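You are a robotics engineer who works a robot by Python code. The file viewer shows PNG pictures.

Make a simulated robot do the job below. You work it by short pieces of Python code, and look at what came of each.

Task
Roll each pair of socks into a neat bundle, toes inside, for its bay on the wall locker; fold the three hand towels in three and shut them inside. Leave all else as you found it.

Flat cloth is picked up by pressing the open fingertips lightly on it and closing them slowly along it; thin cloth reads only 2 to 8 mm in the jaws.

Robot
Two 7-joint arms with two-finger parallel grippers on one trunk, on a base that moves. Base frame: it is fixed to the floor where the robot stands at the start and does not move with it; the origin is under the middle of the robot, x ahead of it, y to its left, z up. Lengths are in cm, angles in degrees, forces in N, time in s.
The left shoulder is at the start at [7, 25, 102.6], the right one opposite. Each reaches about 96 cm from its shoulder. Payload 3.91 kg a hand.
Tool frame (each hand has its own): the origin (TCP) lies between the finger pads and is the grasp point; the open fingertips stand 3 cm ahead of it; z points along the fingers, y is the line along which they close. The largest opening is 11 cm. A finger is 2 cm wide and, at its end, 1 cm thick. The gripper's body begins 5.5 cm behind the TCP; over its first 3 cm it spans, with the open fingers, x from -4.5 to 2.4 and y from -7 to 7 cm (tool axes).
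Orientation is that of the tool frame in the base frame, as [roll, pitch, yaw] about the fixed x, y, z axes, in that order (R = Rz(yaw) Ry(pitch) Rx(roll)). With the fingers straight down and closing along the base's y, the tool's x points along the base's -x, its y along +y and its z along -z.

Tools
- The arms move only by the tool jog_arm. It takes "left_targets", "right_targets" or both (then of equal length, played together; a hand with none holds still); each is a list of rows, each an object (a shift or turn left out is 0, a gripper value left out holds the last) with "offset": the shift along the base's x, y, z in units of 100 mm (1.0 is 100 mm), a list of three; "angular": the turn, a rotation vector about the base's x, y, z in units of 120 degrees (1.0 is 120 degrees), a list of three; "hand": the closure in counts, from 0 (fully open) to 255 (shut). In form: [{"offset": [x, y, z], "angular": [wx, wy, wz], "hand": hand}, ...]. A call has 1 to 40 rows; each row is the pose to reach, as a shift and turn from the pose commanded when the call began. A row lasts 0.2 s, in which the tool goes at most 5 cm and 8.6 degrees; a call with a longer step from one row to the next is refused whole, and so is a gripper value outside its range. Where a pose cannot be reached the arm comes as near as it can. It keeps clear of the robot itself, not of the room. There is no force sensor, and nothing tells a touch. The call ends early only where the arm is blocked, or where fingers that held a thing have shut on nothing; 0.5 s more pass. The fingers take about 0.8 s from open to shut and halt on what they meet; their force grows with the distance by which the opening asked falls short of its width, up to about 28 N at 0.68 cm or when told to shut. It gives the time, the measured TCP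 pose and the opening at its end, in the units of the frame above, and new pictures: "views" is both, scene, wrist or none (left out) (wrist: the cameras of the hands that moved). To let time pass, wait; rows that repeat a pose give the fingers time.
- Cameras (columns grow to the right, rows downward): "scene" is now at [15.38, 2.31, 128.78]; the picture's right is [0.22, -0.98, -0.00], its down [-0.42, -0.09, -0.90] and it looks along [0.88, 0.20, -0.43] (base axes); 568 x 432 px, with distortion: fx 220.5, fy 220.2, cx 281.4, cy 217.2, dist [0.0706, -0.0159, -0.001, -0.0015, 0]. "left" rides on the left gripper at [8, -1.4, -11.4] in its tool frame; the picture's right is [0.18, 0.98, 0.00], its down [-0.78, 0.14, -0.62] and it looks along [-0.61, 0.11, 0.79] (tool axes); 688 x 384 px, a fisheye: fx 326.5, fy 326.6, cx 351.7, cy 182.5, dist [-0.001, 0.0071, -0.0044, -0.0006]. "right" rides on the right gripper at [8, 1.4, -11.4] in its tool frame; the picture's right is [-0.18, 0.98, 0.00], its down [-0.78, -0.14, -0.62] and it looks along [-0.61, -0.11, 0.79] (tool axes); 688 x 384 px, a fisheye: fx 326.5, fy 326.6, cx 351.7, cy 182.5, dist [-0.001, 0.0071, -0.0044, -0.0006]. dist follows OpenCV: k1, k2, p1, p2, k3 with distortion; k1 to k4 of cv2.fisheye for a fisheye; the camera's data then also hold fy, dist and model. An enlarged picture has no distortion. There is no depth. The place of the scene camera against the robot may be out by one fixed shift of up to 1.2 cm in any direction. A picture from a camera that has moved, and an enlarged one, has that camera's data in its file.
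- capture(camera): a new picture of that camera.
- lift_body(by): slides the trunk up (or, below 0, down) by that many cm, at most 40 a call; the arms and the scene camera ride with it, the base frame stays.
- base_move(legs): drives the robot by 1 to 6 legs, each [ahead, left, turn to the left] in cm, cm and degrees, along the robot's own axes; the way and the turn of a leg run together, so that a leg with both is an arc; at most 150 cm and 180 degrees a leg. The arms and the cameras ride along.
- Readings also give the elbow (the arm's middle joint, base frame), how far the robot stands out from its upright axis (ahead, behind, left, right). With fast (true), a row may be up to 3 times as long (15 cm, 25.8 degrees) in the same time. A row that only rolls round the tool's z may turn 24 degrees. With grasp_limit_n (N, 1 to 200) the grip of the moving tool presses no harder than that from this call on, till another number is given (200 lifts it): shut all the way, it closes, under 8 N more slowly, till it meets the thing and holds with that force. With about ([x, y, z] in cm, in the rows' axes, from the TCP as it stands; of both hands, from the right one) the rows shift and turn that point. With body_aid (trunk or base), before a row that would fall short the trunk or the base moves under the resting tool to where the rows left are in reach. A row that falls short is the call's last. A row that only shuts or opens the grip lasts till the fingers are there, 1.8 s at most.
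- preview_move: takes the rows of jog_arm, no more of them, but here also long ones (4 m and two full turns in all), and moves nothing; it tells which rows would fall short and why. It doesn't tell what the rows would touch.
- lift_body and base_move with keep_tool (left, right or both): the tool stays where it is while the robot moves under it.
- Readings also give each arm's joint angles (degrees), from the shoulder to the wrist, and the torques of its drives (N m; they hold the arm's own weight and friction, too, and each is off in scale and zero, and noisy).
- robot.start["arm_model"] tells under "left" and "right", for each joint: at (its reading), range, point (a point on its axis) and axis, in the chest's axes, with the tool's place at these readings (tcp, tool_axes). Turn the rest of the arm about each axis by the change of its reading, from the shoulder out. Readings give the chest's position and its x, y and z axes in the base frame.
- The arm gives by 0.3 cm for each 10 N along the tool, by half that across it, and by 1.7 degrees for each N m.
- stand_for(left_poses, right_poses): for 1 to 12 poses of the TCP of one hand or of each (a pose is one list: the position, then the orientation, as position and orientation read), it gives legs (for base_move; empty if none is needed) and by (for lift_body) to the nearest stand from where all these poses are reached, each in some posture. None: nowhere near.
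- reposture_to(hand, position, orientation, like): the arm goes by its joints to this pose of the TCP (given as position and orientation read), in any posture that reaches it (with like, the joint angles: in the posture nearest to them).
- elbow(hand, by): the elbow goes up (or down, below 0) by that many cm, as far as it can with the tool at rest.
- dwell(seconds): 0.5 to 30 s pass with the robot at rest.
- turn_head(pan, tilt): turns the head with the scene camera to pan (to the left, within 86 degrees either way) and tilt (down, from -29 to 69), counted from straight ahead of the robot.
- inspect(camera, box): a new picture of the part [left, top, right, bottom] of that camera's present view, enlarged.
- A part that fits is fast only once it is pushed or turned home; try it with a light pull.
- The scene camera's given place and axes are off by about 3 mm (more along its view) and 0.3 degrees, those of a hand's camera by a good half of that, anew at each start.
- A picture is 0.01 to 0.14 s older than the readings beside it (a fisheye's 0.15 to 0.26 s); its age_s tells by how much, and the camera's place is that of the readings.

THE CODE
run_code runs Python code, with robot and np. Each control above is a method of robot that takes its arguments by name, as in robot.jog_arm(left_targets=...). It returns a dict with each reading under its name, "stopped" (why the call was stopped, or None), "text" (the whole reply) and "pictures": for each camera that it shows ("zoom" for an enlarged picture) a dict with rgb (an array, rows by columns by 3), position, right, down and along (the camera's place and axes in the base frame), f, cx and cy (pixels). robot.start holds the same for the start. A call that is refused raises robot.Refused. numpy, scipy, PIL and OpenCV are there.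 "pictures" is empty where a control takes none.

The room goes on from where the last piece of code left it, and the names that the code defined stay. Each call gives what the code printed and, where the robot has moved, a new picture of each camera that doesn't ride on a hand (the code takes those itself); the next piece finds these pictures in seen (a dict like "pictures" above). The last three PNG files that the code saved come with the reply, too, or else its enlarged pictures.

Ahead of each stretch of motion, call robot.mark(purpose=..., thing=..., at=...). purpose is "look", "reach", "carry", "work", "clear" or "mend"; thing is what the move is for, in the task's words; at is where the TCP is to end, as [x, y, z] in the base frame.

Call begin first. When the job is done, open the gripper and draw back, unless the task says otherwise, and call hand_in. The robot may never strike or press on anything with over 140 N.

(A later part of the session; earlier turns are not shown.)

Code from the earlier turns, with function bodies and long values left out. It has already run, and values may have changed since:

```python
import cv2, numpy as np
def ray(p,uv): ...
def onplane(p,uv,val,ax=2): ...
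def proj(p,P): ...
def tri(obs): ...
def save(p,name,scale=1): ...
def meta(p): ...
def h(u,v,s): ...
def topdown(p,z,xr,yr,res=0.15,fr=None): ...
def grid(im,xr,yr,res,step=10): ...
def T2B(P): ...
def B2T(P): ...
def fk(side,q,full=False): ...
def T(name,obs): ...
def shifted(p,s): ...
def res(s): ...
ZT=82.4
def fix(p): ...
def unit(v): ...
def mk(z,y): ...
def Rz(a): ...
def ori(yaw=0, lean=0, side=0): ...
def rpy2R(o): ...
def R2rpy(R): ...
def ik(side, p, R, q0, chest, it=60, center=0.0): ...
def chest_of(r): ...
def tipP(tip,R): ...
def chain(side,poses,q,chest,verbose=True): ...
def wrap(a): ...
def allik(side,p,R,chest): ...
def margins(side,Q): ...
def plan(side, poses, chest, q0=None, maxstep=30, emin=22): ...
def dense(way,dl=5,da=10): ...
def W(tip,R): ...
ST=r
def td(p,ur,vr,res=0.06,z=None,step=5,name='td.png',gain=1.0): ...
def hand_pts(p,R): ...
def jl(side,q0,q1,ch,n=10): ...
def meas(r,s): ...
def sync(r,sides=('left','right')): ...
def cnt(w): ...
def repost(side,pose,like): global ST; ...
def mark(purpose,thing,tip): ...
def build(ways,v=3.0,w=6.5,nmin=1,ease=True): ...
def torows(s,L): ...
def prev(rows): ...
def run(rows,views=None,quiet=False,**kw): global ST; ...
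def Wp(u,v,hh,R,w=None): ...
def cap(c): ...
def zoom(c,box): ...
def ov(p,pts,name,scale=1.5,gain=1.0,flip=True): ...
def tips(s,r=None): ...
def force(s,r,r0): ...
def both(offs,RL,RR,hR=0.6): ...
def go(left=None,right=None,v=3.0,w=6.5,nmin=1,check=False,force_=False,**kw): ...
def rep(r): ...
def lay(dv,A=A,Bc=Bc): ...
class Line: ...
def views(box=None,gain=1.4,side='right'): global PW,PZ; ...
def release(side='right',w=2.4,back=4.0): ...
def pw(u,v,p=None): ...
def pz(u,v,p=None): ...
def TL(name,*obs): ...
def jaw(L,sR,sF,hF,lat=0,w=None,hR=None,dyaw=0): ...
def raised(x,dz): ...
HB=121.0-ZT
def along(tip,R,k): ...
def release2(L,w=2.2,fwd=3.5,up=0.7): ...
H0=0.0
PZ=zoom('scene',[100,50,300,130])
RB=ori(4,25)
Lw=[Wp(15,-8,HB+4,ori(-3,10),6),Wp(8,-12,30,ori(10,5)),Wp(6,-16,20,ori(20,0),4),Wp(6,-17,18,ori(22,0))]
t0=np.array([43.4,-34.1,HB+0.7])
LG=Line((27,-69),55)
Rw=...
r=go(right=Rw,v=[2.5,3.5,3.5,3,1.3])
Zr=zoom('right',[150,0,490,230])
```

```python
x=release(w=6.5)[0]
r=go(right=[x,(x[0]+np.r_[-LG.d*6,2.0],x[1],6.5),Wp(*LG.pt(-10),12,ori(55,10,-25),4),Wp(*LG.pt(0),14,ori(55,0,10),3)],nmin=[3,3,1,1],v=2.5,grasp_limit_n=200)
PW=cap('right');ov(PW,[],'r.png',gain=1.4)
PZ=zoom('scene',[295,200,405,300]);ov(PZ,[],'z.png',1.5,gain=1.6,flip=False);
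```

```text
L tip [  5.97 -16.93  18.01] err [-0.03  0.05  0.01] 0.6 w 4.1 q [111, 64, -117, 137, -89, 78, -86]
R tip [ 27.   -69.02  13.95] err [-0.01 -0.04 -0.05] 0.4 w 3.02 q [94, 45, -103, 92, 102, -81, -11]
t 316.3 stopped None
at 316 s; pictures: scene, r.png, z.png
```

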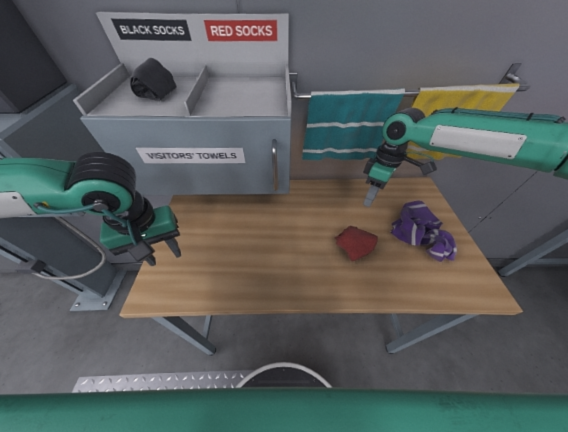

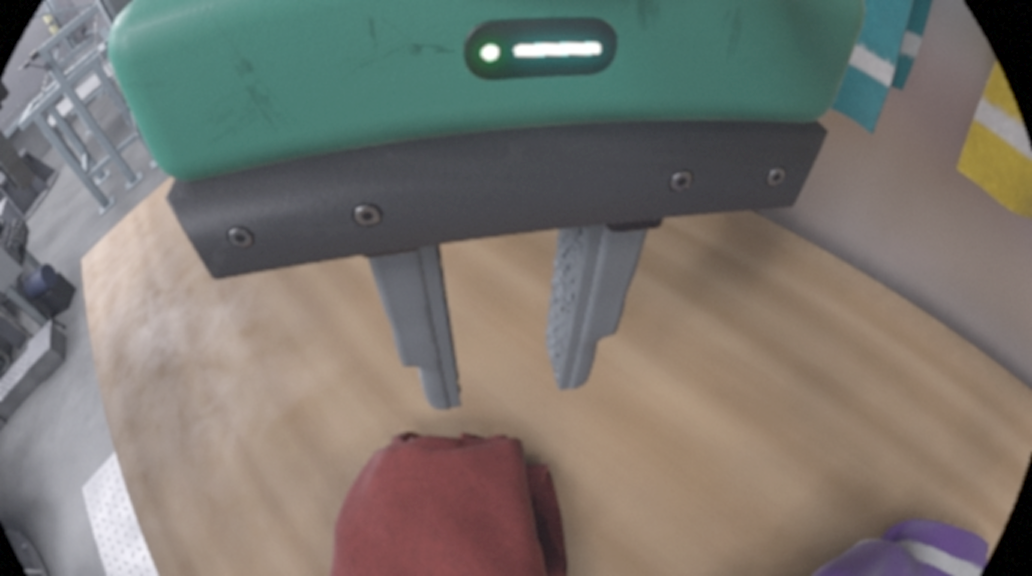

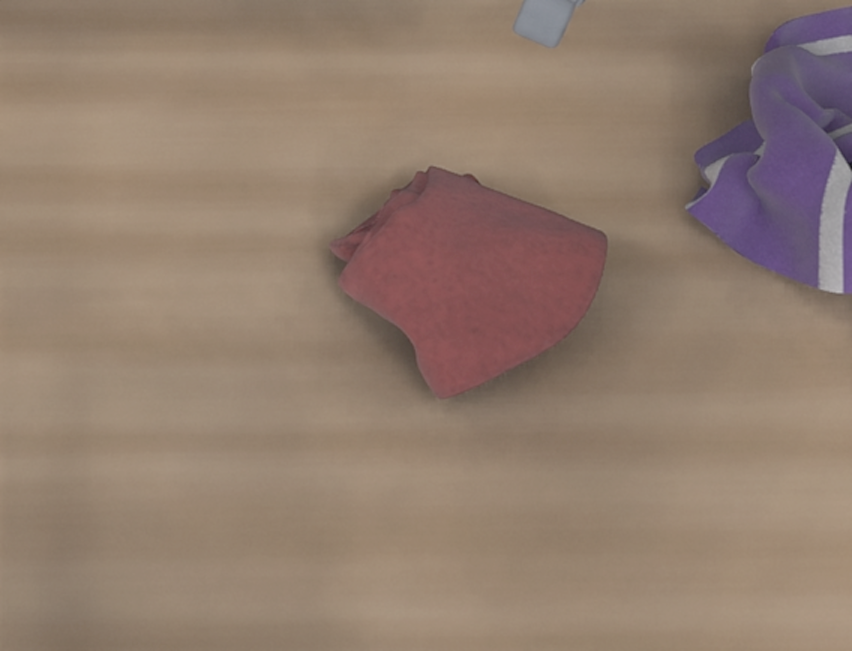

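```python
Zr=zoom('right',[270,0,480,120]); ov(Zr,[],'a.png',1.5,gain=1.8)
td(PW,(10,34),(-78,-54),0.03,z=ZT+0.5,gain=1.8);td(PZ,(10,34),(-78,-54),0.03,z=ZT+0.5,gain=1.8,name='td2.png');
```

```text
at 316 s; pictures: a.png, td.png, td2.png
```

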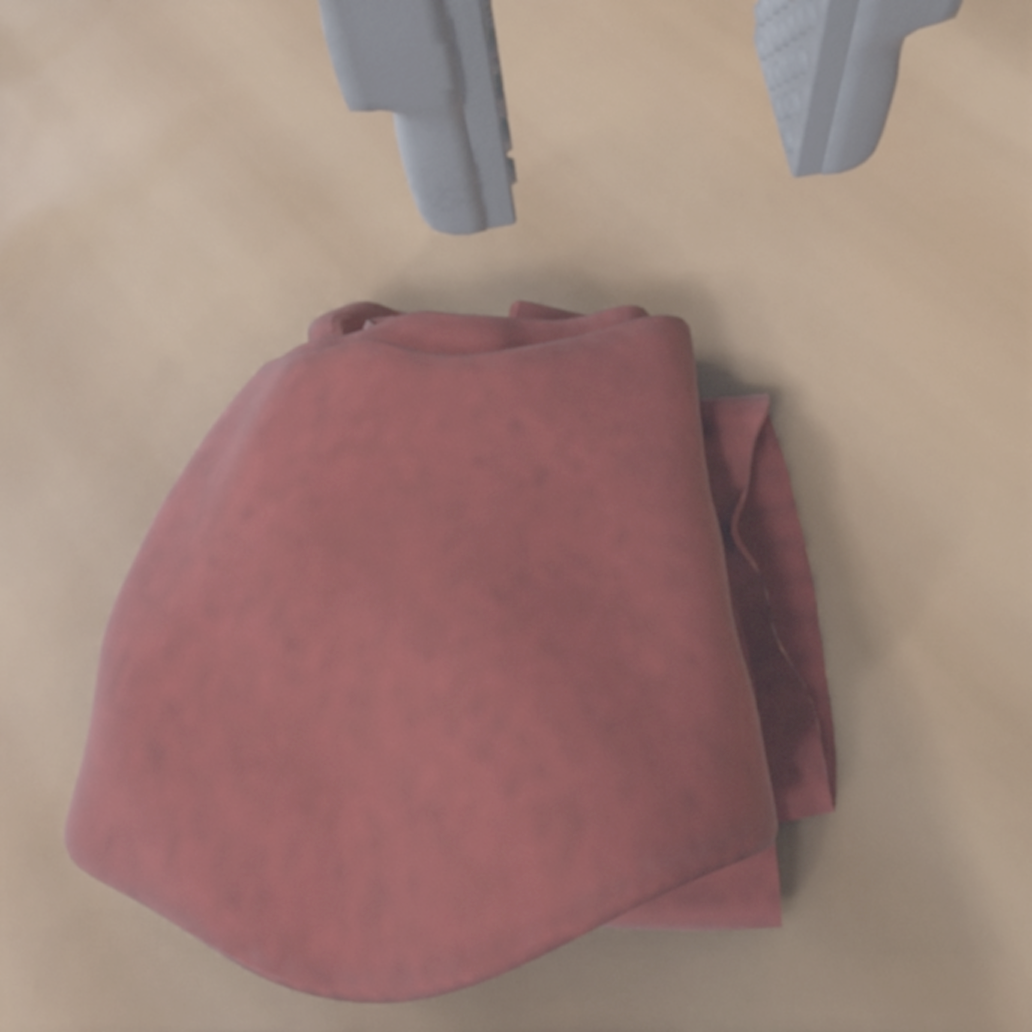

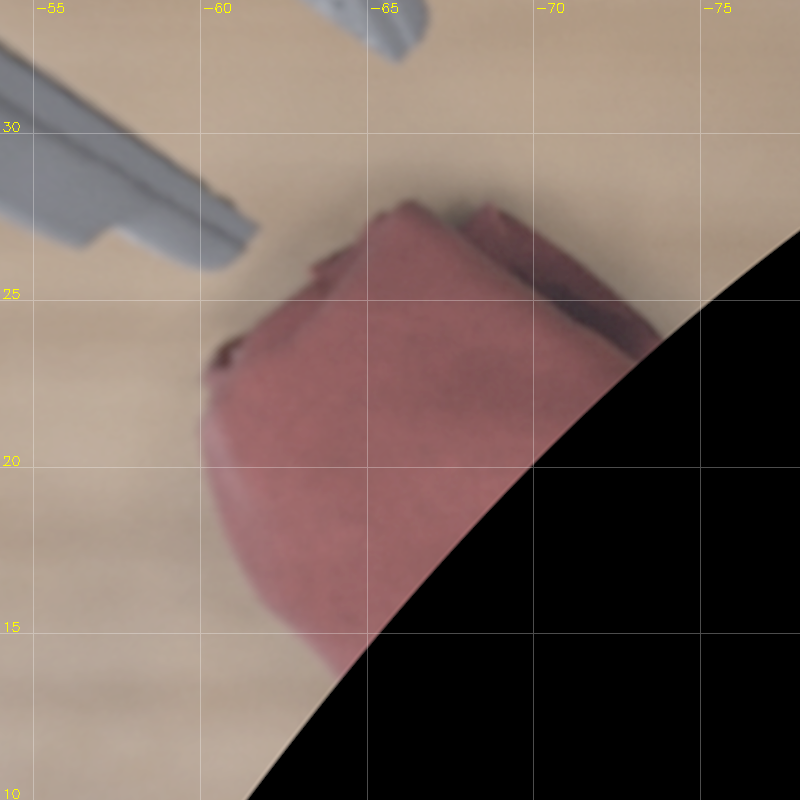

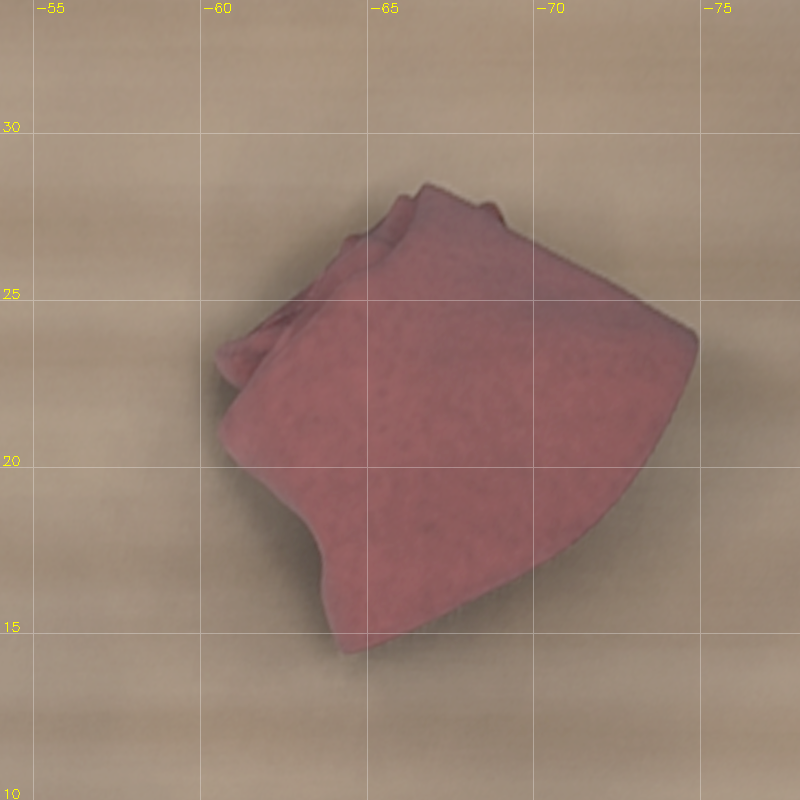

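```python
LG=Line((25.8,-71.4),53)
def jawF(L,sF,hF,w,side,lat=0):
    a=np.radians(side);return L.wp(sF-w/2*np.cos(a),hF+w/2*np.sin(a),side,w,lat)
mark('mend','red socks (unroll)',LG.wp(-7,1,10)[0])
r=go(right=[LG.wp(1.5,5,35,0.3),LG.wp(-1.2,1.8,35),LG.wp(-2.9,1.2,35),LG.wp(-3.0,0.62,35)],v=[3,1.5,1,0.6]);Zr=zoom('right',[160,0,480,220]); ov(Zr,[],'a.png',1.1,gain=1.6)
r=go(right=[jawF(LG,-2.8,0.42,4,26),jawF(LG,-2.6,0.22,10.8,9)],nmin=[3,5]);PW=cap('right');ov(PW,[],'r.png',gain=1.4)
PZ=zoom('scene',[295,200,405,300]);ov(PZ,[],'z.png',1.5,gain=1.6,flip=False);
```

```text
L tip [  6.   -16.94  18.01] err [-0.    0.04  0.01] 0.6 w 4.1 q [111, 64, -117, 137, -89, 78, -86]
R tip [ 23.48 -69.64   0.78] err [ 0.06 -0.04  0.16] 0.5 w 0.23 q [77, 42, -102, 73, 119, -82, -29]
t 318.6 stopped None
L tip [  6.04 -16.95  17.98] err [ 0.04  0.04 -0.02] 0.6 w 4.1 q [111, 64, -117, 137, -90, 78, -86]
R tip [ 19.58 -66.68   1.12] err [ 0.09 -0.05  0.06] 0.6 w 10.76 q [84, 47, -110, 102, 89, -67, 1]
t 320.8 stopped None
at 321 s; pictures: scene, a.png, r.png, z.png
```

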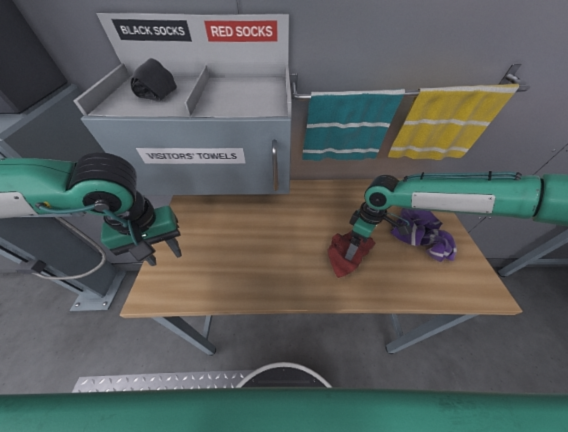

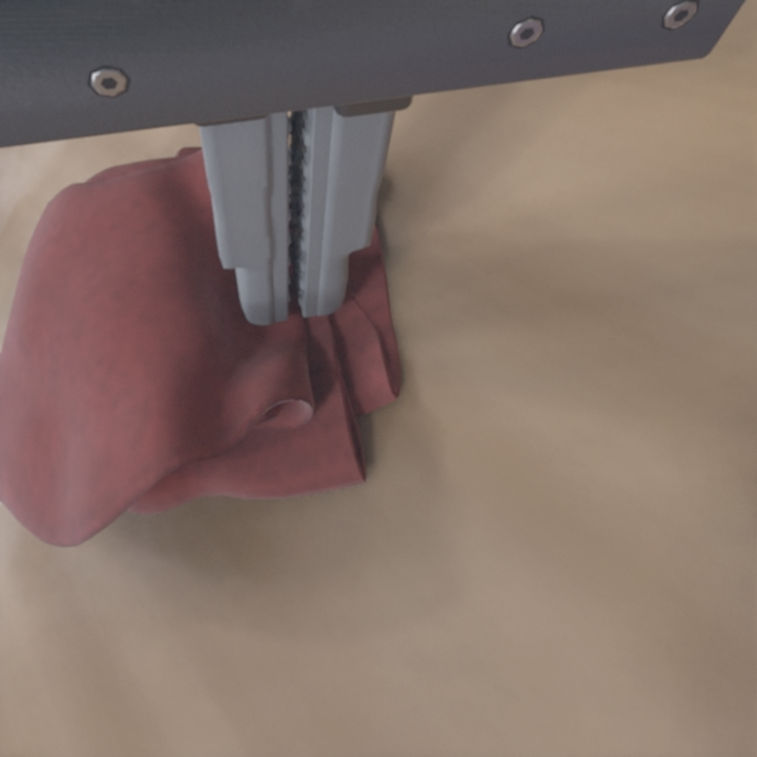

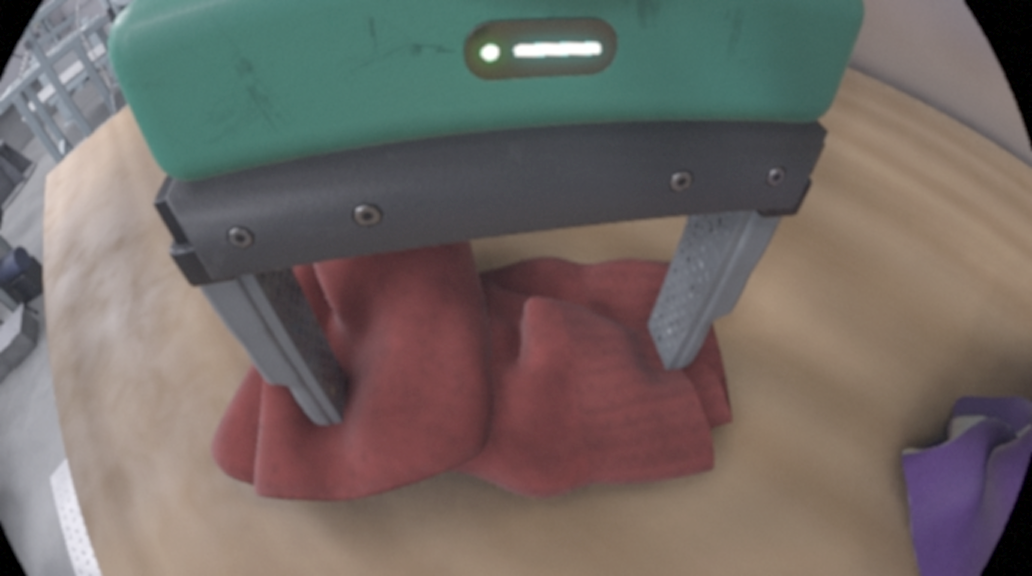

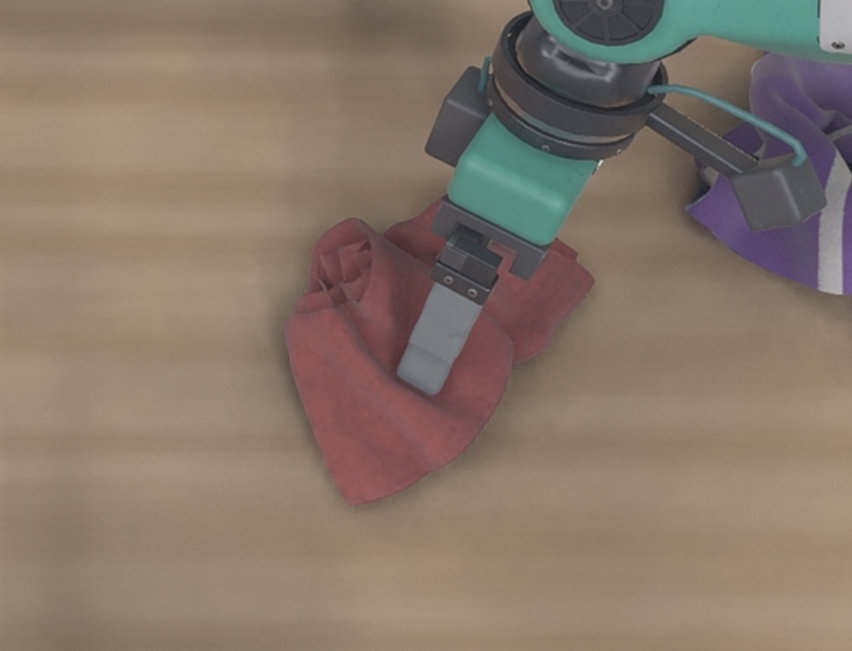

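```python
S=cap('scene');save(S['rgb'],'s.png')
views()
rep(ST)
```

```text
L tip [  6.04 -16.95  17.98] err [ 0.04  0.04 -0.02] 0.6 w 4.1 q [111, 64, -117, 137, -90, 78, -86]
R tip [ 19.58 -66.68   1.12] err [ 0.09 -0.05  0.06] 0.6 w 10.76 q [84, 47, -110, 102, 89, -67, 1]
t 320.8 stopped None
at 325 s; pictures: s.png, r.png, z.png
```

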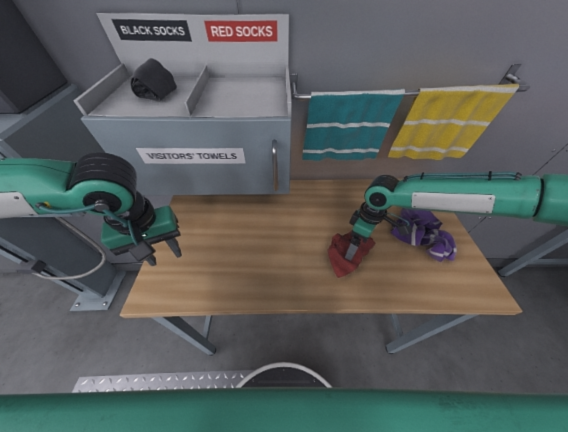

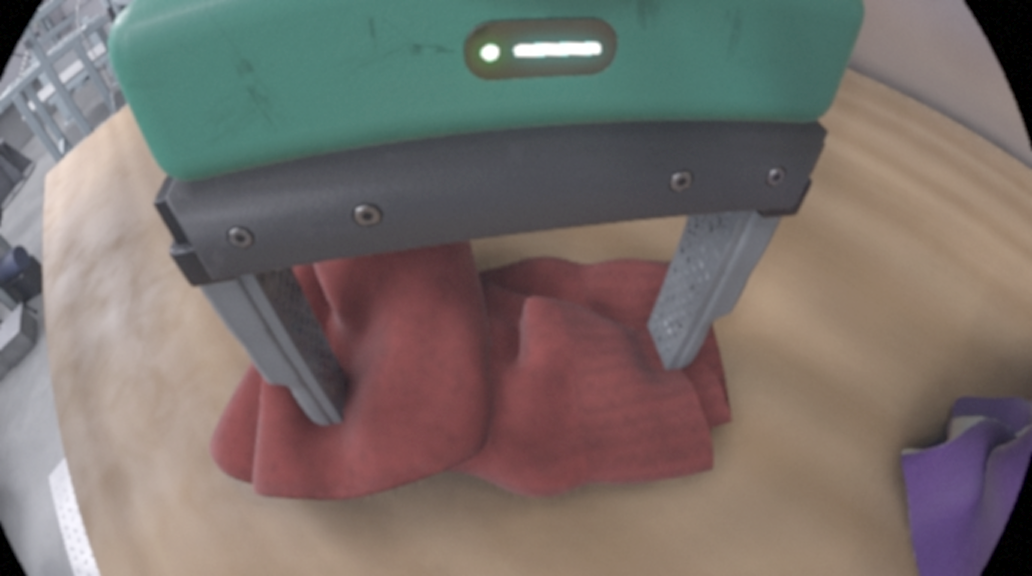

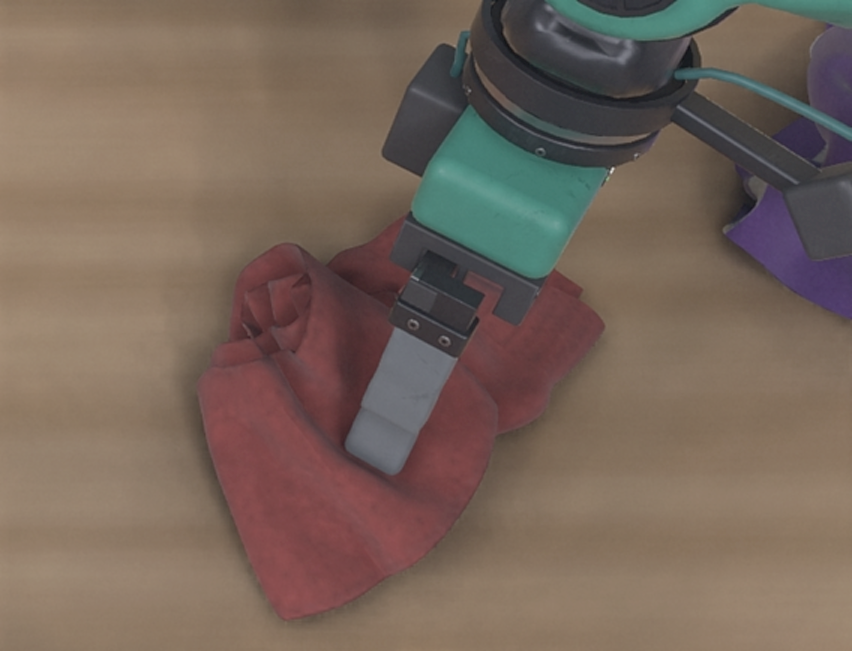

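```python
S=cap('scene')
Z1=zoom('scene',[322,226,382,280]);ov(Z1,[],'z1.png',1.8,gain=1.6,flip=False)
td(Z1,(4,32),(-76,-48),res=0.035,z=ZT+1.5,step=2,gain=1.6)
PL=cap('left');ov(PL,[],'l.png',gain=1.4)
```

```text
at 328 s; pictures: z1.png, td.png, l.png
```

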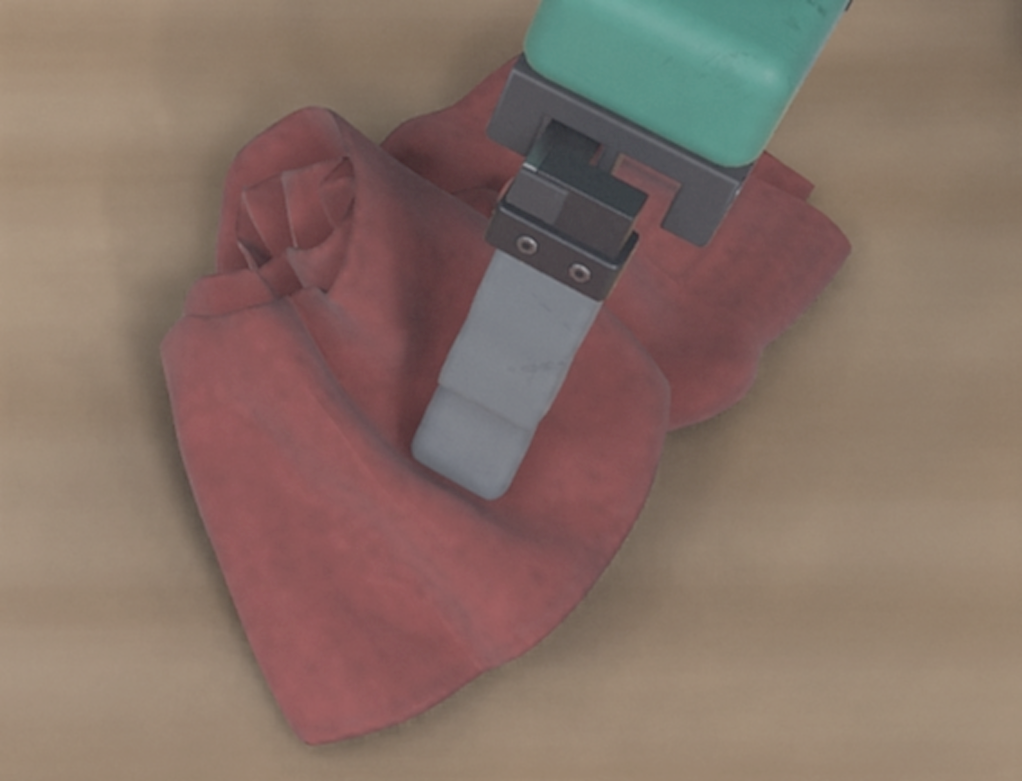

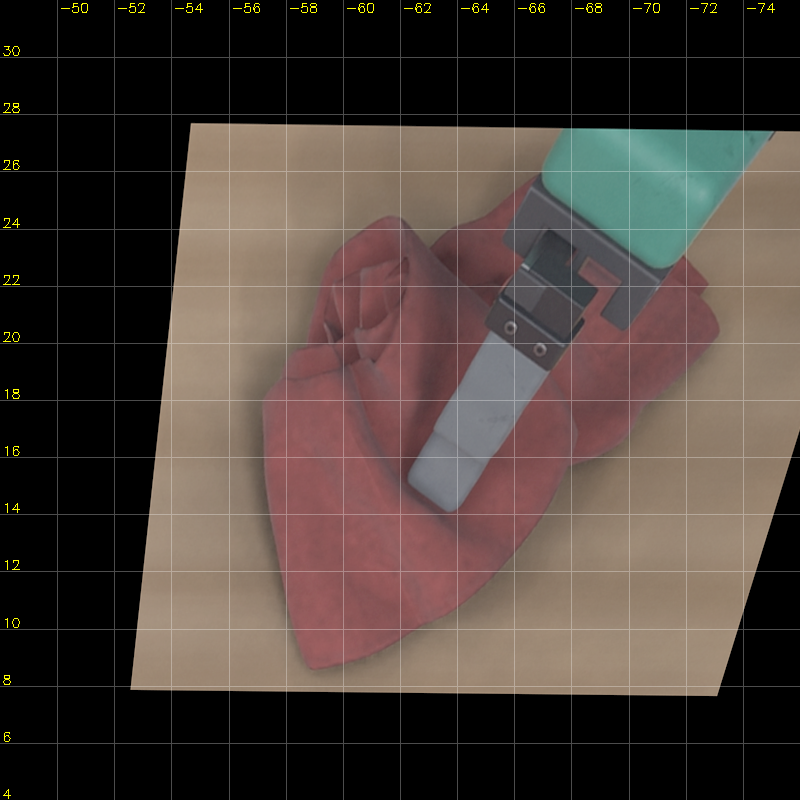

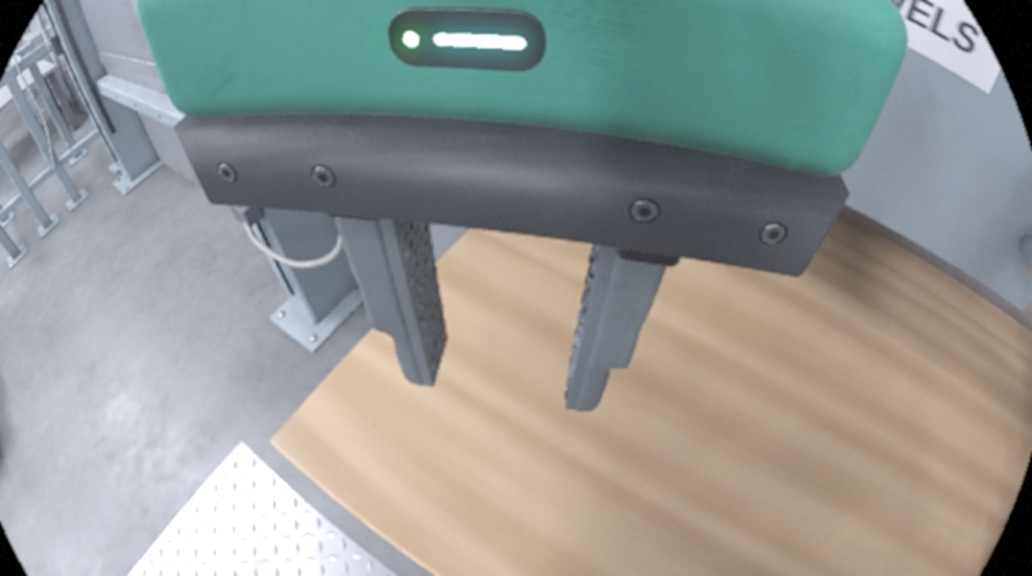

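```python
LN=Line((19.6,-66.7),53)
print(LN.d,LN.n)
def onh(p,uv,hh):
    X=B2T(onplane(p,uv,ZT+hh)) if False else None
z1=lambda u,v:(Z1,h(u,v,1.8))
TL('fold right end',pw(487,445),z1(668,410))
TL('heel',pw(258,494),z1(312,744))
TL('cuff corner',pw(711,467),z1(851,248))
TL('wrinkle end',pw(540,495),z1(752,385))
```

```text
[ 0.8 -0.6] [0.6 0.8]
fold right end [ 17.2 -68.2  83.1] loc [-1.  -2.7  0.7] [0.45, 0.45]
heel [  9.8 -60.4  80. ] loc [-11.6  -0.8  -2.4] [0.66, 0.66]
cuff corner [ 21.8 -74.2  81.8] loc [ 6.2 -4.7 -0.6] [0.07, 0.07]
wrinkle end [ 17.4 -70.4  83. ] loc [ 0.4 -4.3  0.6] [0.03, 0.03]
at 328 s; pictures: none, as the robot has not moved
```

```python
def OH(obs,hh,name=''):
    X=B2T(onplane(obs[0],obs[1],ZT+hh)[0]);print(name,np.round(X[:2],1),'loc',LN.loc(X));return X
for hh in(1,2,3):
    OH(pw(487,370),hh,'fold');OH(pw(480,280),hh,'fold far');OH(pw(525,330),hh,'wrinkle')
OH(pw(215,440),0.5,'rear');OH(pw(258,494),0.5,'heel?');OH(z1(312,744),0.5,'heel z');OH(z1(163,350),1,'instep');OH(z1(315,108),3,'roll top')
OH(pw(711,467),0.3,'cuff');OH(z1(851,248),0.3,'cuff z')
```

```text
fold [ 19.5 -66.2] loc [-0.4  0.4  1. ]
fold far [ 22.2 -63.2] loc [-0.   4.4  1. ]
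wrinkle [ 21.5 -66.1] loc [1.2 1.6 1. ]
fold [ 19.2 -66.7] loc [-0.3 -0.2  2. ]
fold far [ 21.7 -63.9] loc [0.  3.5 2. ]
wrinkle [ 21.1 -66.7] loc [1.2 0.9 2. ]
fold [ 18.9 -67.2] loc [-0.2 -0.8  3. ]
fold far [ 21.3 -64.6] loc [0.1 2.7 3. ]
wrinkle [ 20.7 -67.2] loc [1.2 0.3 3. ]
rear [ 10.  -59.5] loc [-12.   -0.1   0.5]
heel? [ 10.4 -63. ] loc [-9.6 -2.6  0.5]
heel z [  9.  -59.2] loc [-12.9  -0.4   0.5]
instep [ 18.2 -57.4] loc [-6.8  6.6  1. ]
roll top [ 23.3 -61.3] loc [-0.3  6.6  3. ]
cuff [ 21.5 -74.1] loc [ 6.  -4.8  0.3]
cuff z [ 21.1 -73.8] loc [ 5.5 -4.7  0.3]
at 328 s; pictures: none, as the robot has not moved
```

```python
mark('mend','red socks',np.r_[LN.pt(-3.3,1.3),ZT+1.4])
ws=[jaw(LN,-5.4,3.2,2.8,lat=0.3,hR=3.0),jaw(LN,-5.4,0.3,2.9,lat=1.3,hR=3.1),jaw(LN,-5.4,0.0,1.1,lat=1.3,hR=1.7),jaw(LN,-5.2,-1.6,0.95,lat=1.3,hR=1.7)]
go(right=ws,v=1.6,nmin=2)
go(right=[LN.wp(-3.4,1.35,16,0,lat=1.3)],nmin=4,grasp_limit_n=14)
views()
```

```text
L tip [  6.05 -16.95  17.97] err [ 0.05  0.04 -0.03] 0.6 w 4.1 q [111, 64, -117, 137, -90, 78, -86]
R tip [ 17.73 -63.58   1.28] err [ 0.06  0.03 -0.04] 0.2 w 3.64 q [84, 44, -110, 103, 92, -67, 4]
t 330.4 stopped None
L tip [  6.04 -16.94  17.97] err [ 0.04  0.05 -0.03] 0.6 w 4.1 q [111, 64, -117, 137, -90, 78, -86]
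R tip [ 17.7  -63.56   1.35] err [0.03 0.06 0.01] 0.2 w 1.31 q [83, 45, -108, 101, 96, -68, -1]
t 331.8 stopped None
at 332 s; pictures: scene, r.png, z.png
```

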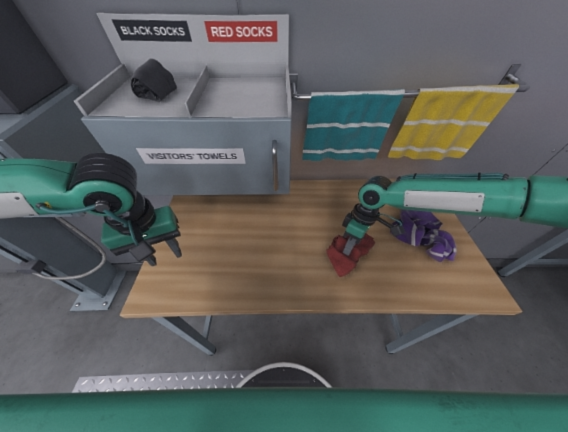

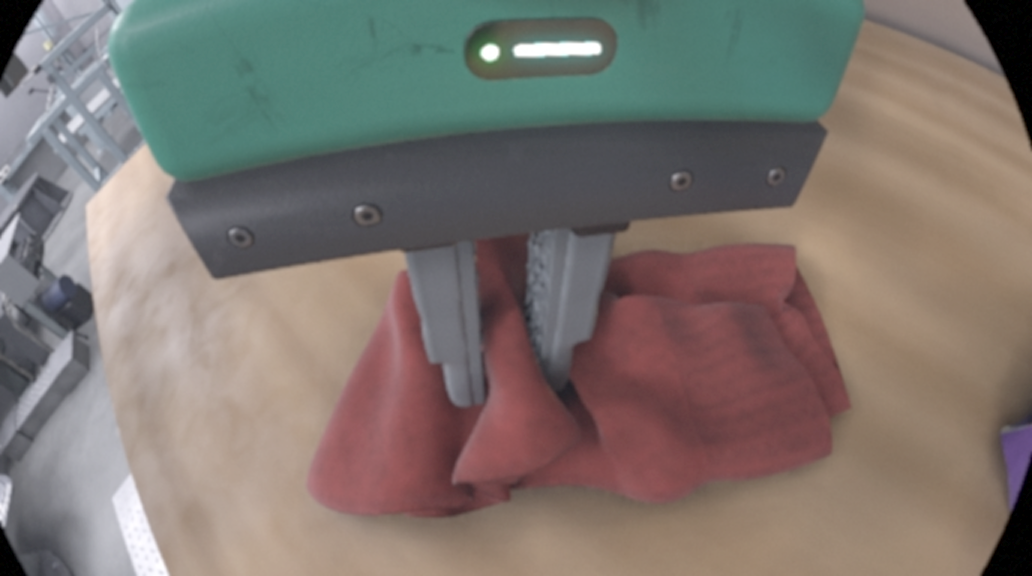

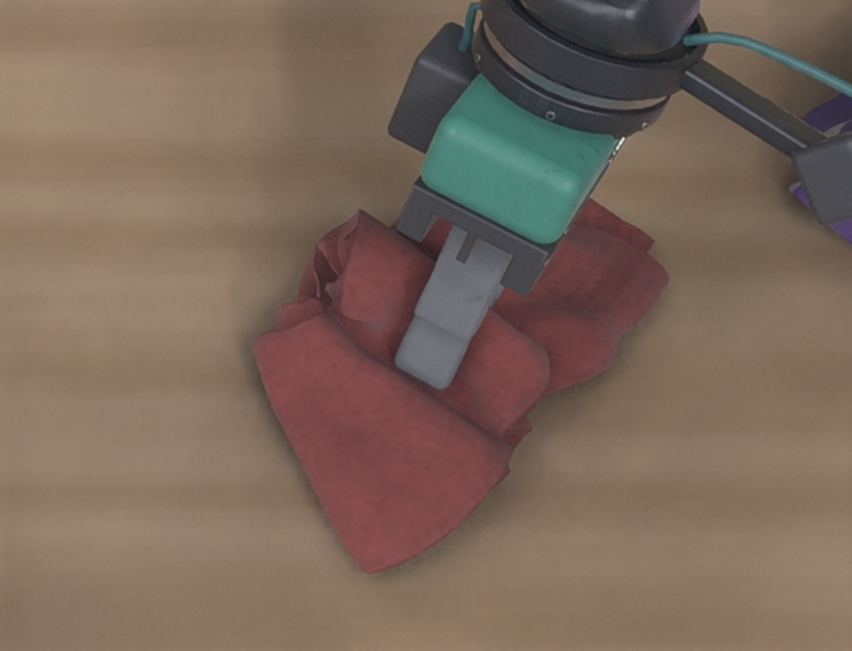

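```python
mark('mend','red socks',(16,-48.5,ZT+3.2))
ws=[Wp(17.2,-61.5,5.5,ori(42,0,5)),Wp(16.3,-56,7.3,ori(20,0,-18)),Wp(16,-51,5.5,ori(0,0,-38)),Wp(16,-48.5,3.2,ori(-8,0,-48))]
go(right=ws,v=2.2,w=7)
views()
```

```text
L tip [  6.06 -16.91  17.95] err [ 0.06  0.07 -0.05] 0.6 w 4.1 q [112, 64, -116, 137, -89, 78, -86]
R tip [ 16.01 -48.51   3.19] err [ 0.01 -0.01 -0.01] 0.4 w 1.06 q [86, -5, -122, 80, 94, -107, 92]
t 335.7 stopped None
at 336 s; pictures: scene, r.png, z.png
```

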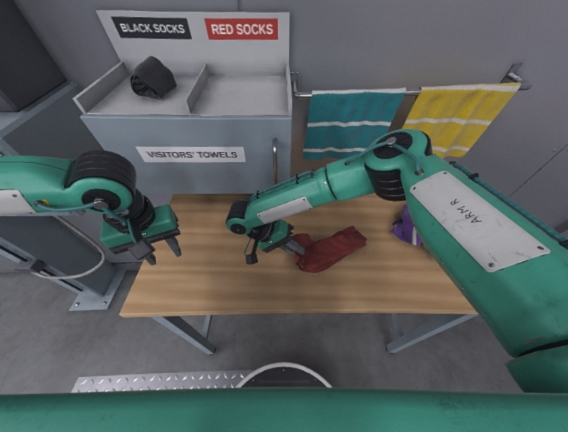

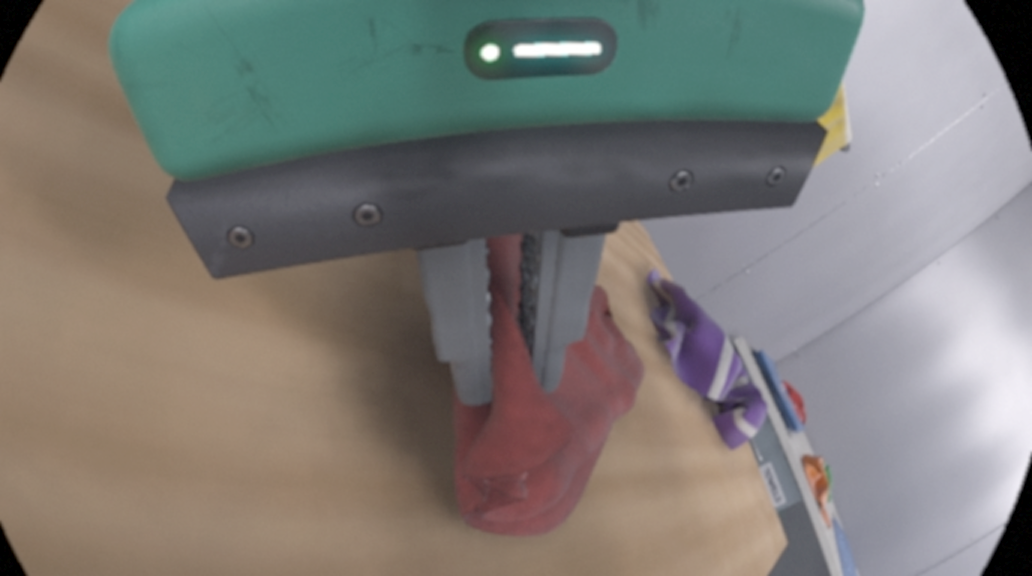

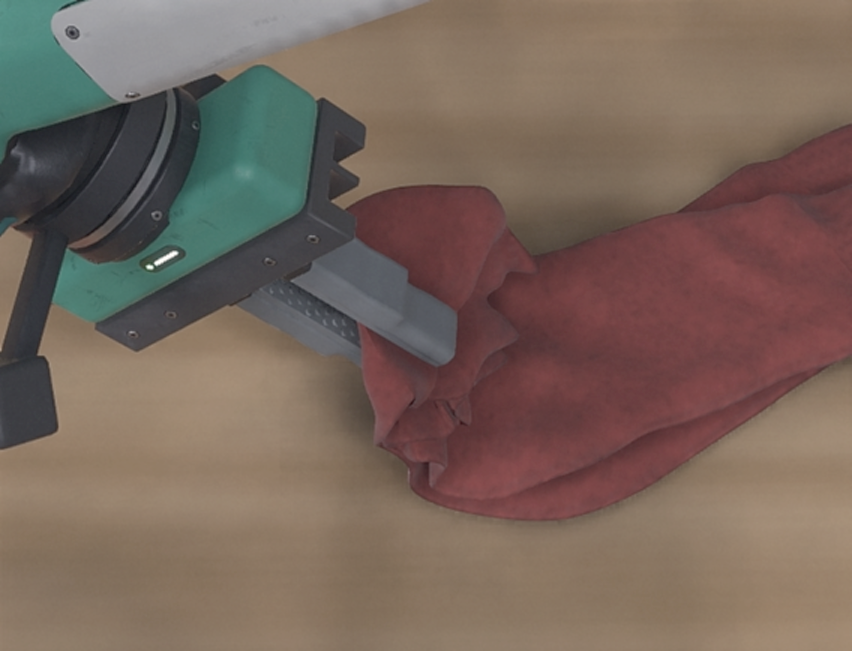

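```python
mark('mend','red socks',(17,-42,ZT+9))
go(right=[Wp(16.3,-46.5,1.9,ori(-8,0,-48))],v=2,quiet=True)
x=release(w=4.0,back=4.0)
go(right=x+[Wp(16.5,-41,10,ori(-4,0,-25),4.0)],v=2.2,nmin=[3,2,2],grasp_limit_n=200)
views([270,215,380,290])
td(PZ,(4,32),(-72,-36),res=0.04,z=ZT+1.0,step=2,gain=1.6)
```

```text
L tip [  6.06 -16.95  17.97] err [ 0.06  0.03 -0.03] 0.6 w 4.1 q [111, 64, -117, 137, -89, 78, -86]
R tip [ 16.47 -41.12   9.92] err [-0.04 -0.11 -0.09] 0.3 w 3.89 q [92, 0, -109, 89, 93, -97, 92]
t 339.5 stopped None
at 340 s; pictures: scene, r.png, z.png, td.png
```

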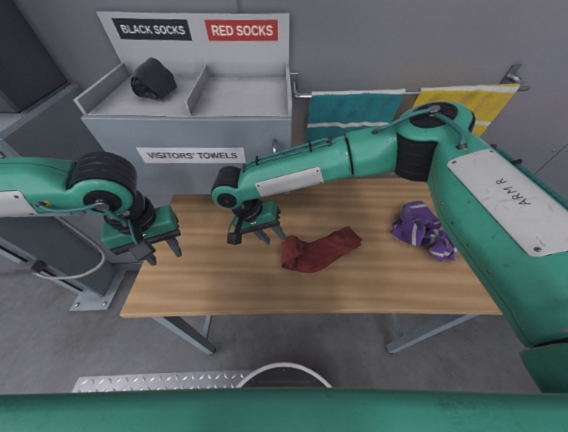

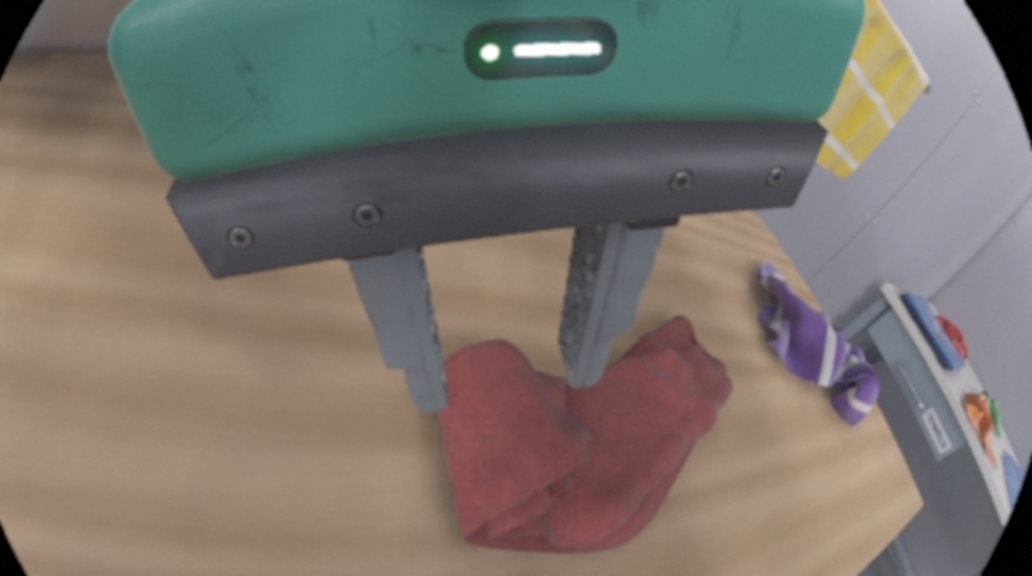

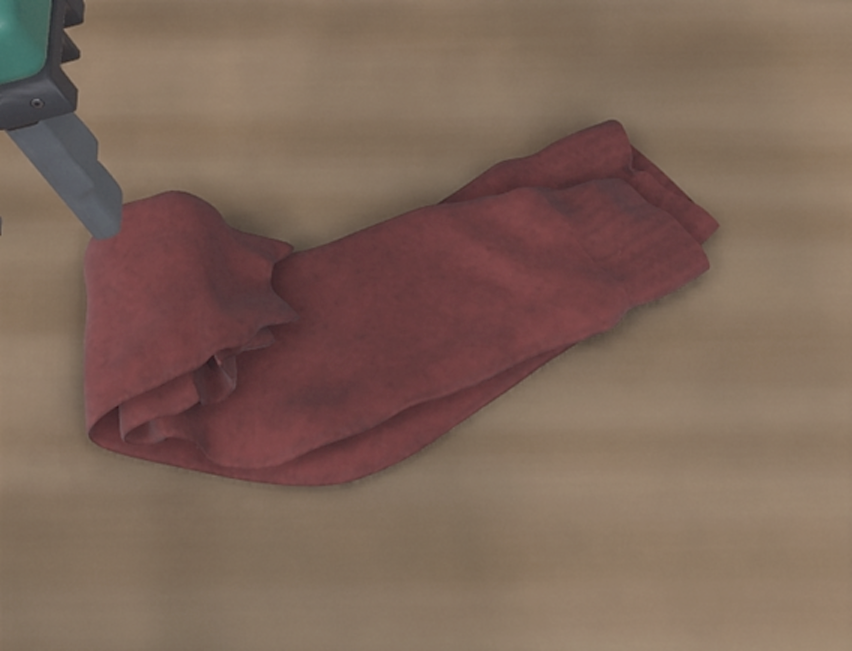

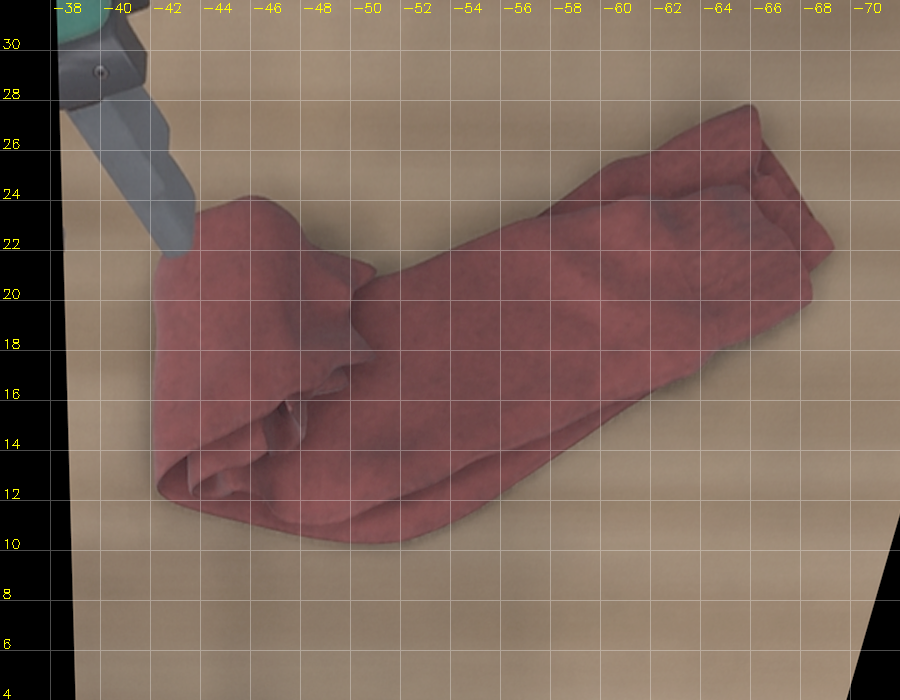

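```python
LN=Line((16.3,-42.3),6)
TL('rear near',pw(467,540),pz(90,436))
TL('toe tip',pw(589,436),pz(298,320))
TL('top far',pw(495,340),pz(172,191))
TL('cuff far',pw(683,317),pz(617,121))
TL('heel',pw(590,551),pz(330,486))
for hh in (0.5,1.5,2.5): OH(pw(455,480),hh,'rear sil');OH(pz(86,340),hh,'rear sil z')
print(H0)
Z1=zoom('scene',[274,230,322,276]);ov(Z1,[],'z1.png',1.8,gain=1.8,flip=False)
Z2=zoom('right',[270,0,430,180]);ov(Z2,[],'z2.png',1.8,gain=1.8,flip=True)
```

```text
rear near [ 12.6 -42.5  83.5] loc [-0.2 -3.7  1.1] [0.24, 0.24]
toe tip [ 17.2 -50.9  84.3] loc [8.6 0.  1.9] [0.13, 0.13]
top far [ 22.9 -45.9  85.4] loc [4.2 6.2 3. ] [0.1, 0.1]
cuff far [ 27.4 -66.   83.8] loc [24.7  8.6  1.4] [0.04, 0.04]
heel [ 11.6 -51.9  80.1] loc [ 9.1 -5.7 -2.3] [0.25, 0.25]
rear sil [ 16.1 -43. ] loc [ 0.6 -0.3  0.5]
rear sil z [ 17.1 -42.2] loc [-0.   0.8  0.5]
rear sil [ 15.7 -42.5] loc [ 0.2 -0.6  1.5]
rear sil z [ 16.5 -42.2] loc [-0.1  0.2  1.5]
rear sil [ 15.4 -42.1] loc [-0.3 -0.9  2.5]
rear sil z [ 15.9 -42.2] loc [-0.1 -0.4  2.5]
0.0
at 340 s; pictures: z1.png, z2.png
```

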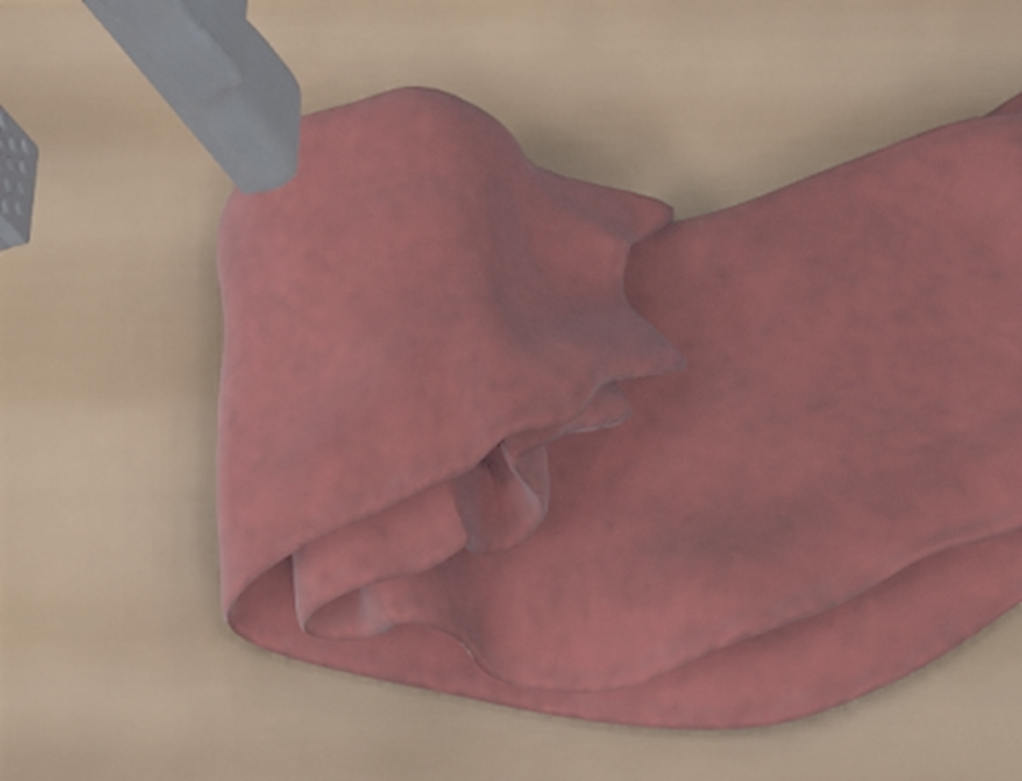

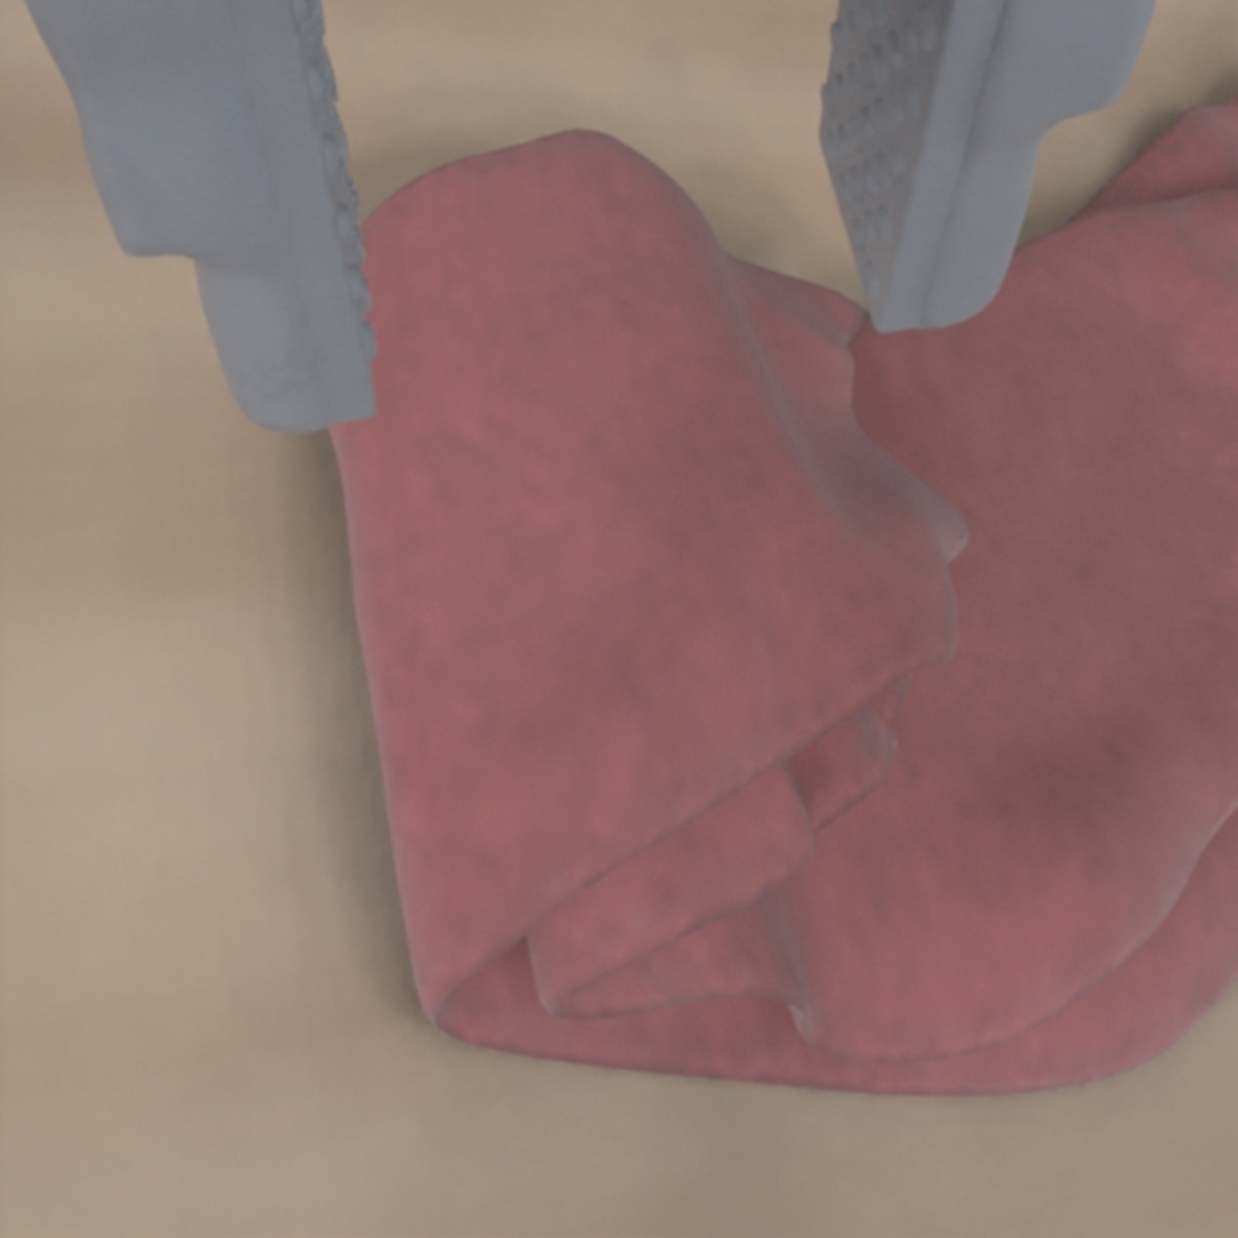

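```python
LN=Line((16.8,-42.3),6);H0=-0.03
mark('work','red socks',np.r_[LN.pt(4.4),ZT+1.2])
ws=[jaw(LN,-1.8,6.0,5.5,hR=3.0),jaw(LN,-1.3,6.0,3.0),jaw(LN,0.8,6.0,2.3),jaw(LN,3.0,5.9,1.9)]
go(right=ws,v=[2.2,1.4,1.0,1.0],nmin=2,grasp_limit_n=200)
go(right=[LN.wp(4.3,1.3,-33,0)],nmin=4,grasp_limit_n=18)
views([262,220,342,281],gain=1.6)
```

```text
L tip [  6.06 -16.94  17.96] err [ 0.06  0.04 -0.04] 0.6 w 4.1 q [111, 64, -117, 137, -89, 78, -86]
R tip [ 17.33 -46.82   1.1 ] err [ 0.05 -0.09 -0.07] 0.3 w 3.11 q [87, 4, -118, 92, 82, -90, 84]
t 342.3 stopped None
L tip [  6.05 -16.94  17.98] err [ 0.05  0.04 -0.02] 0.6 w 4.1 q [111, 64, -117, 137, -89, 78, -86]
R tip [ 17.2  -46.58   1.25] err [-0.04 -0.02 -0.05] 0.2 w 1.19 q [86, 0, -119, 88, 83, -94, 84]
t 344.0 stopped None
at 344 s; pictures: scene, r.png, z.png
```

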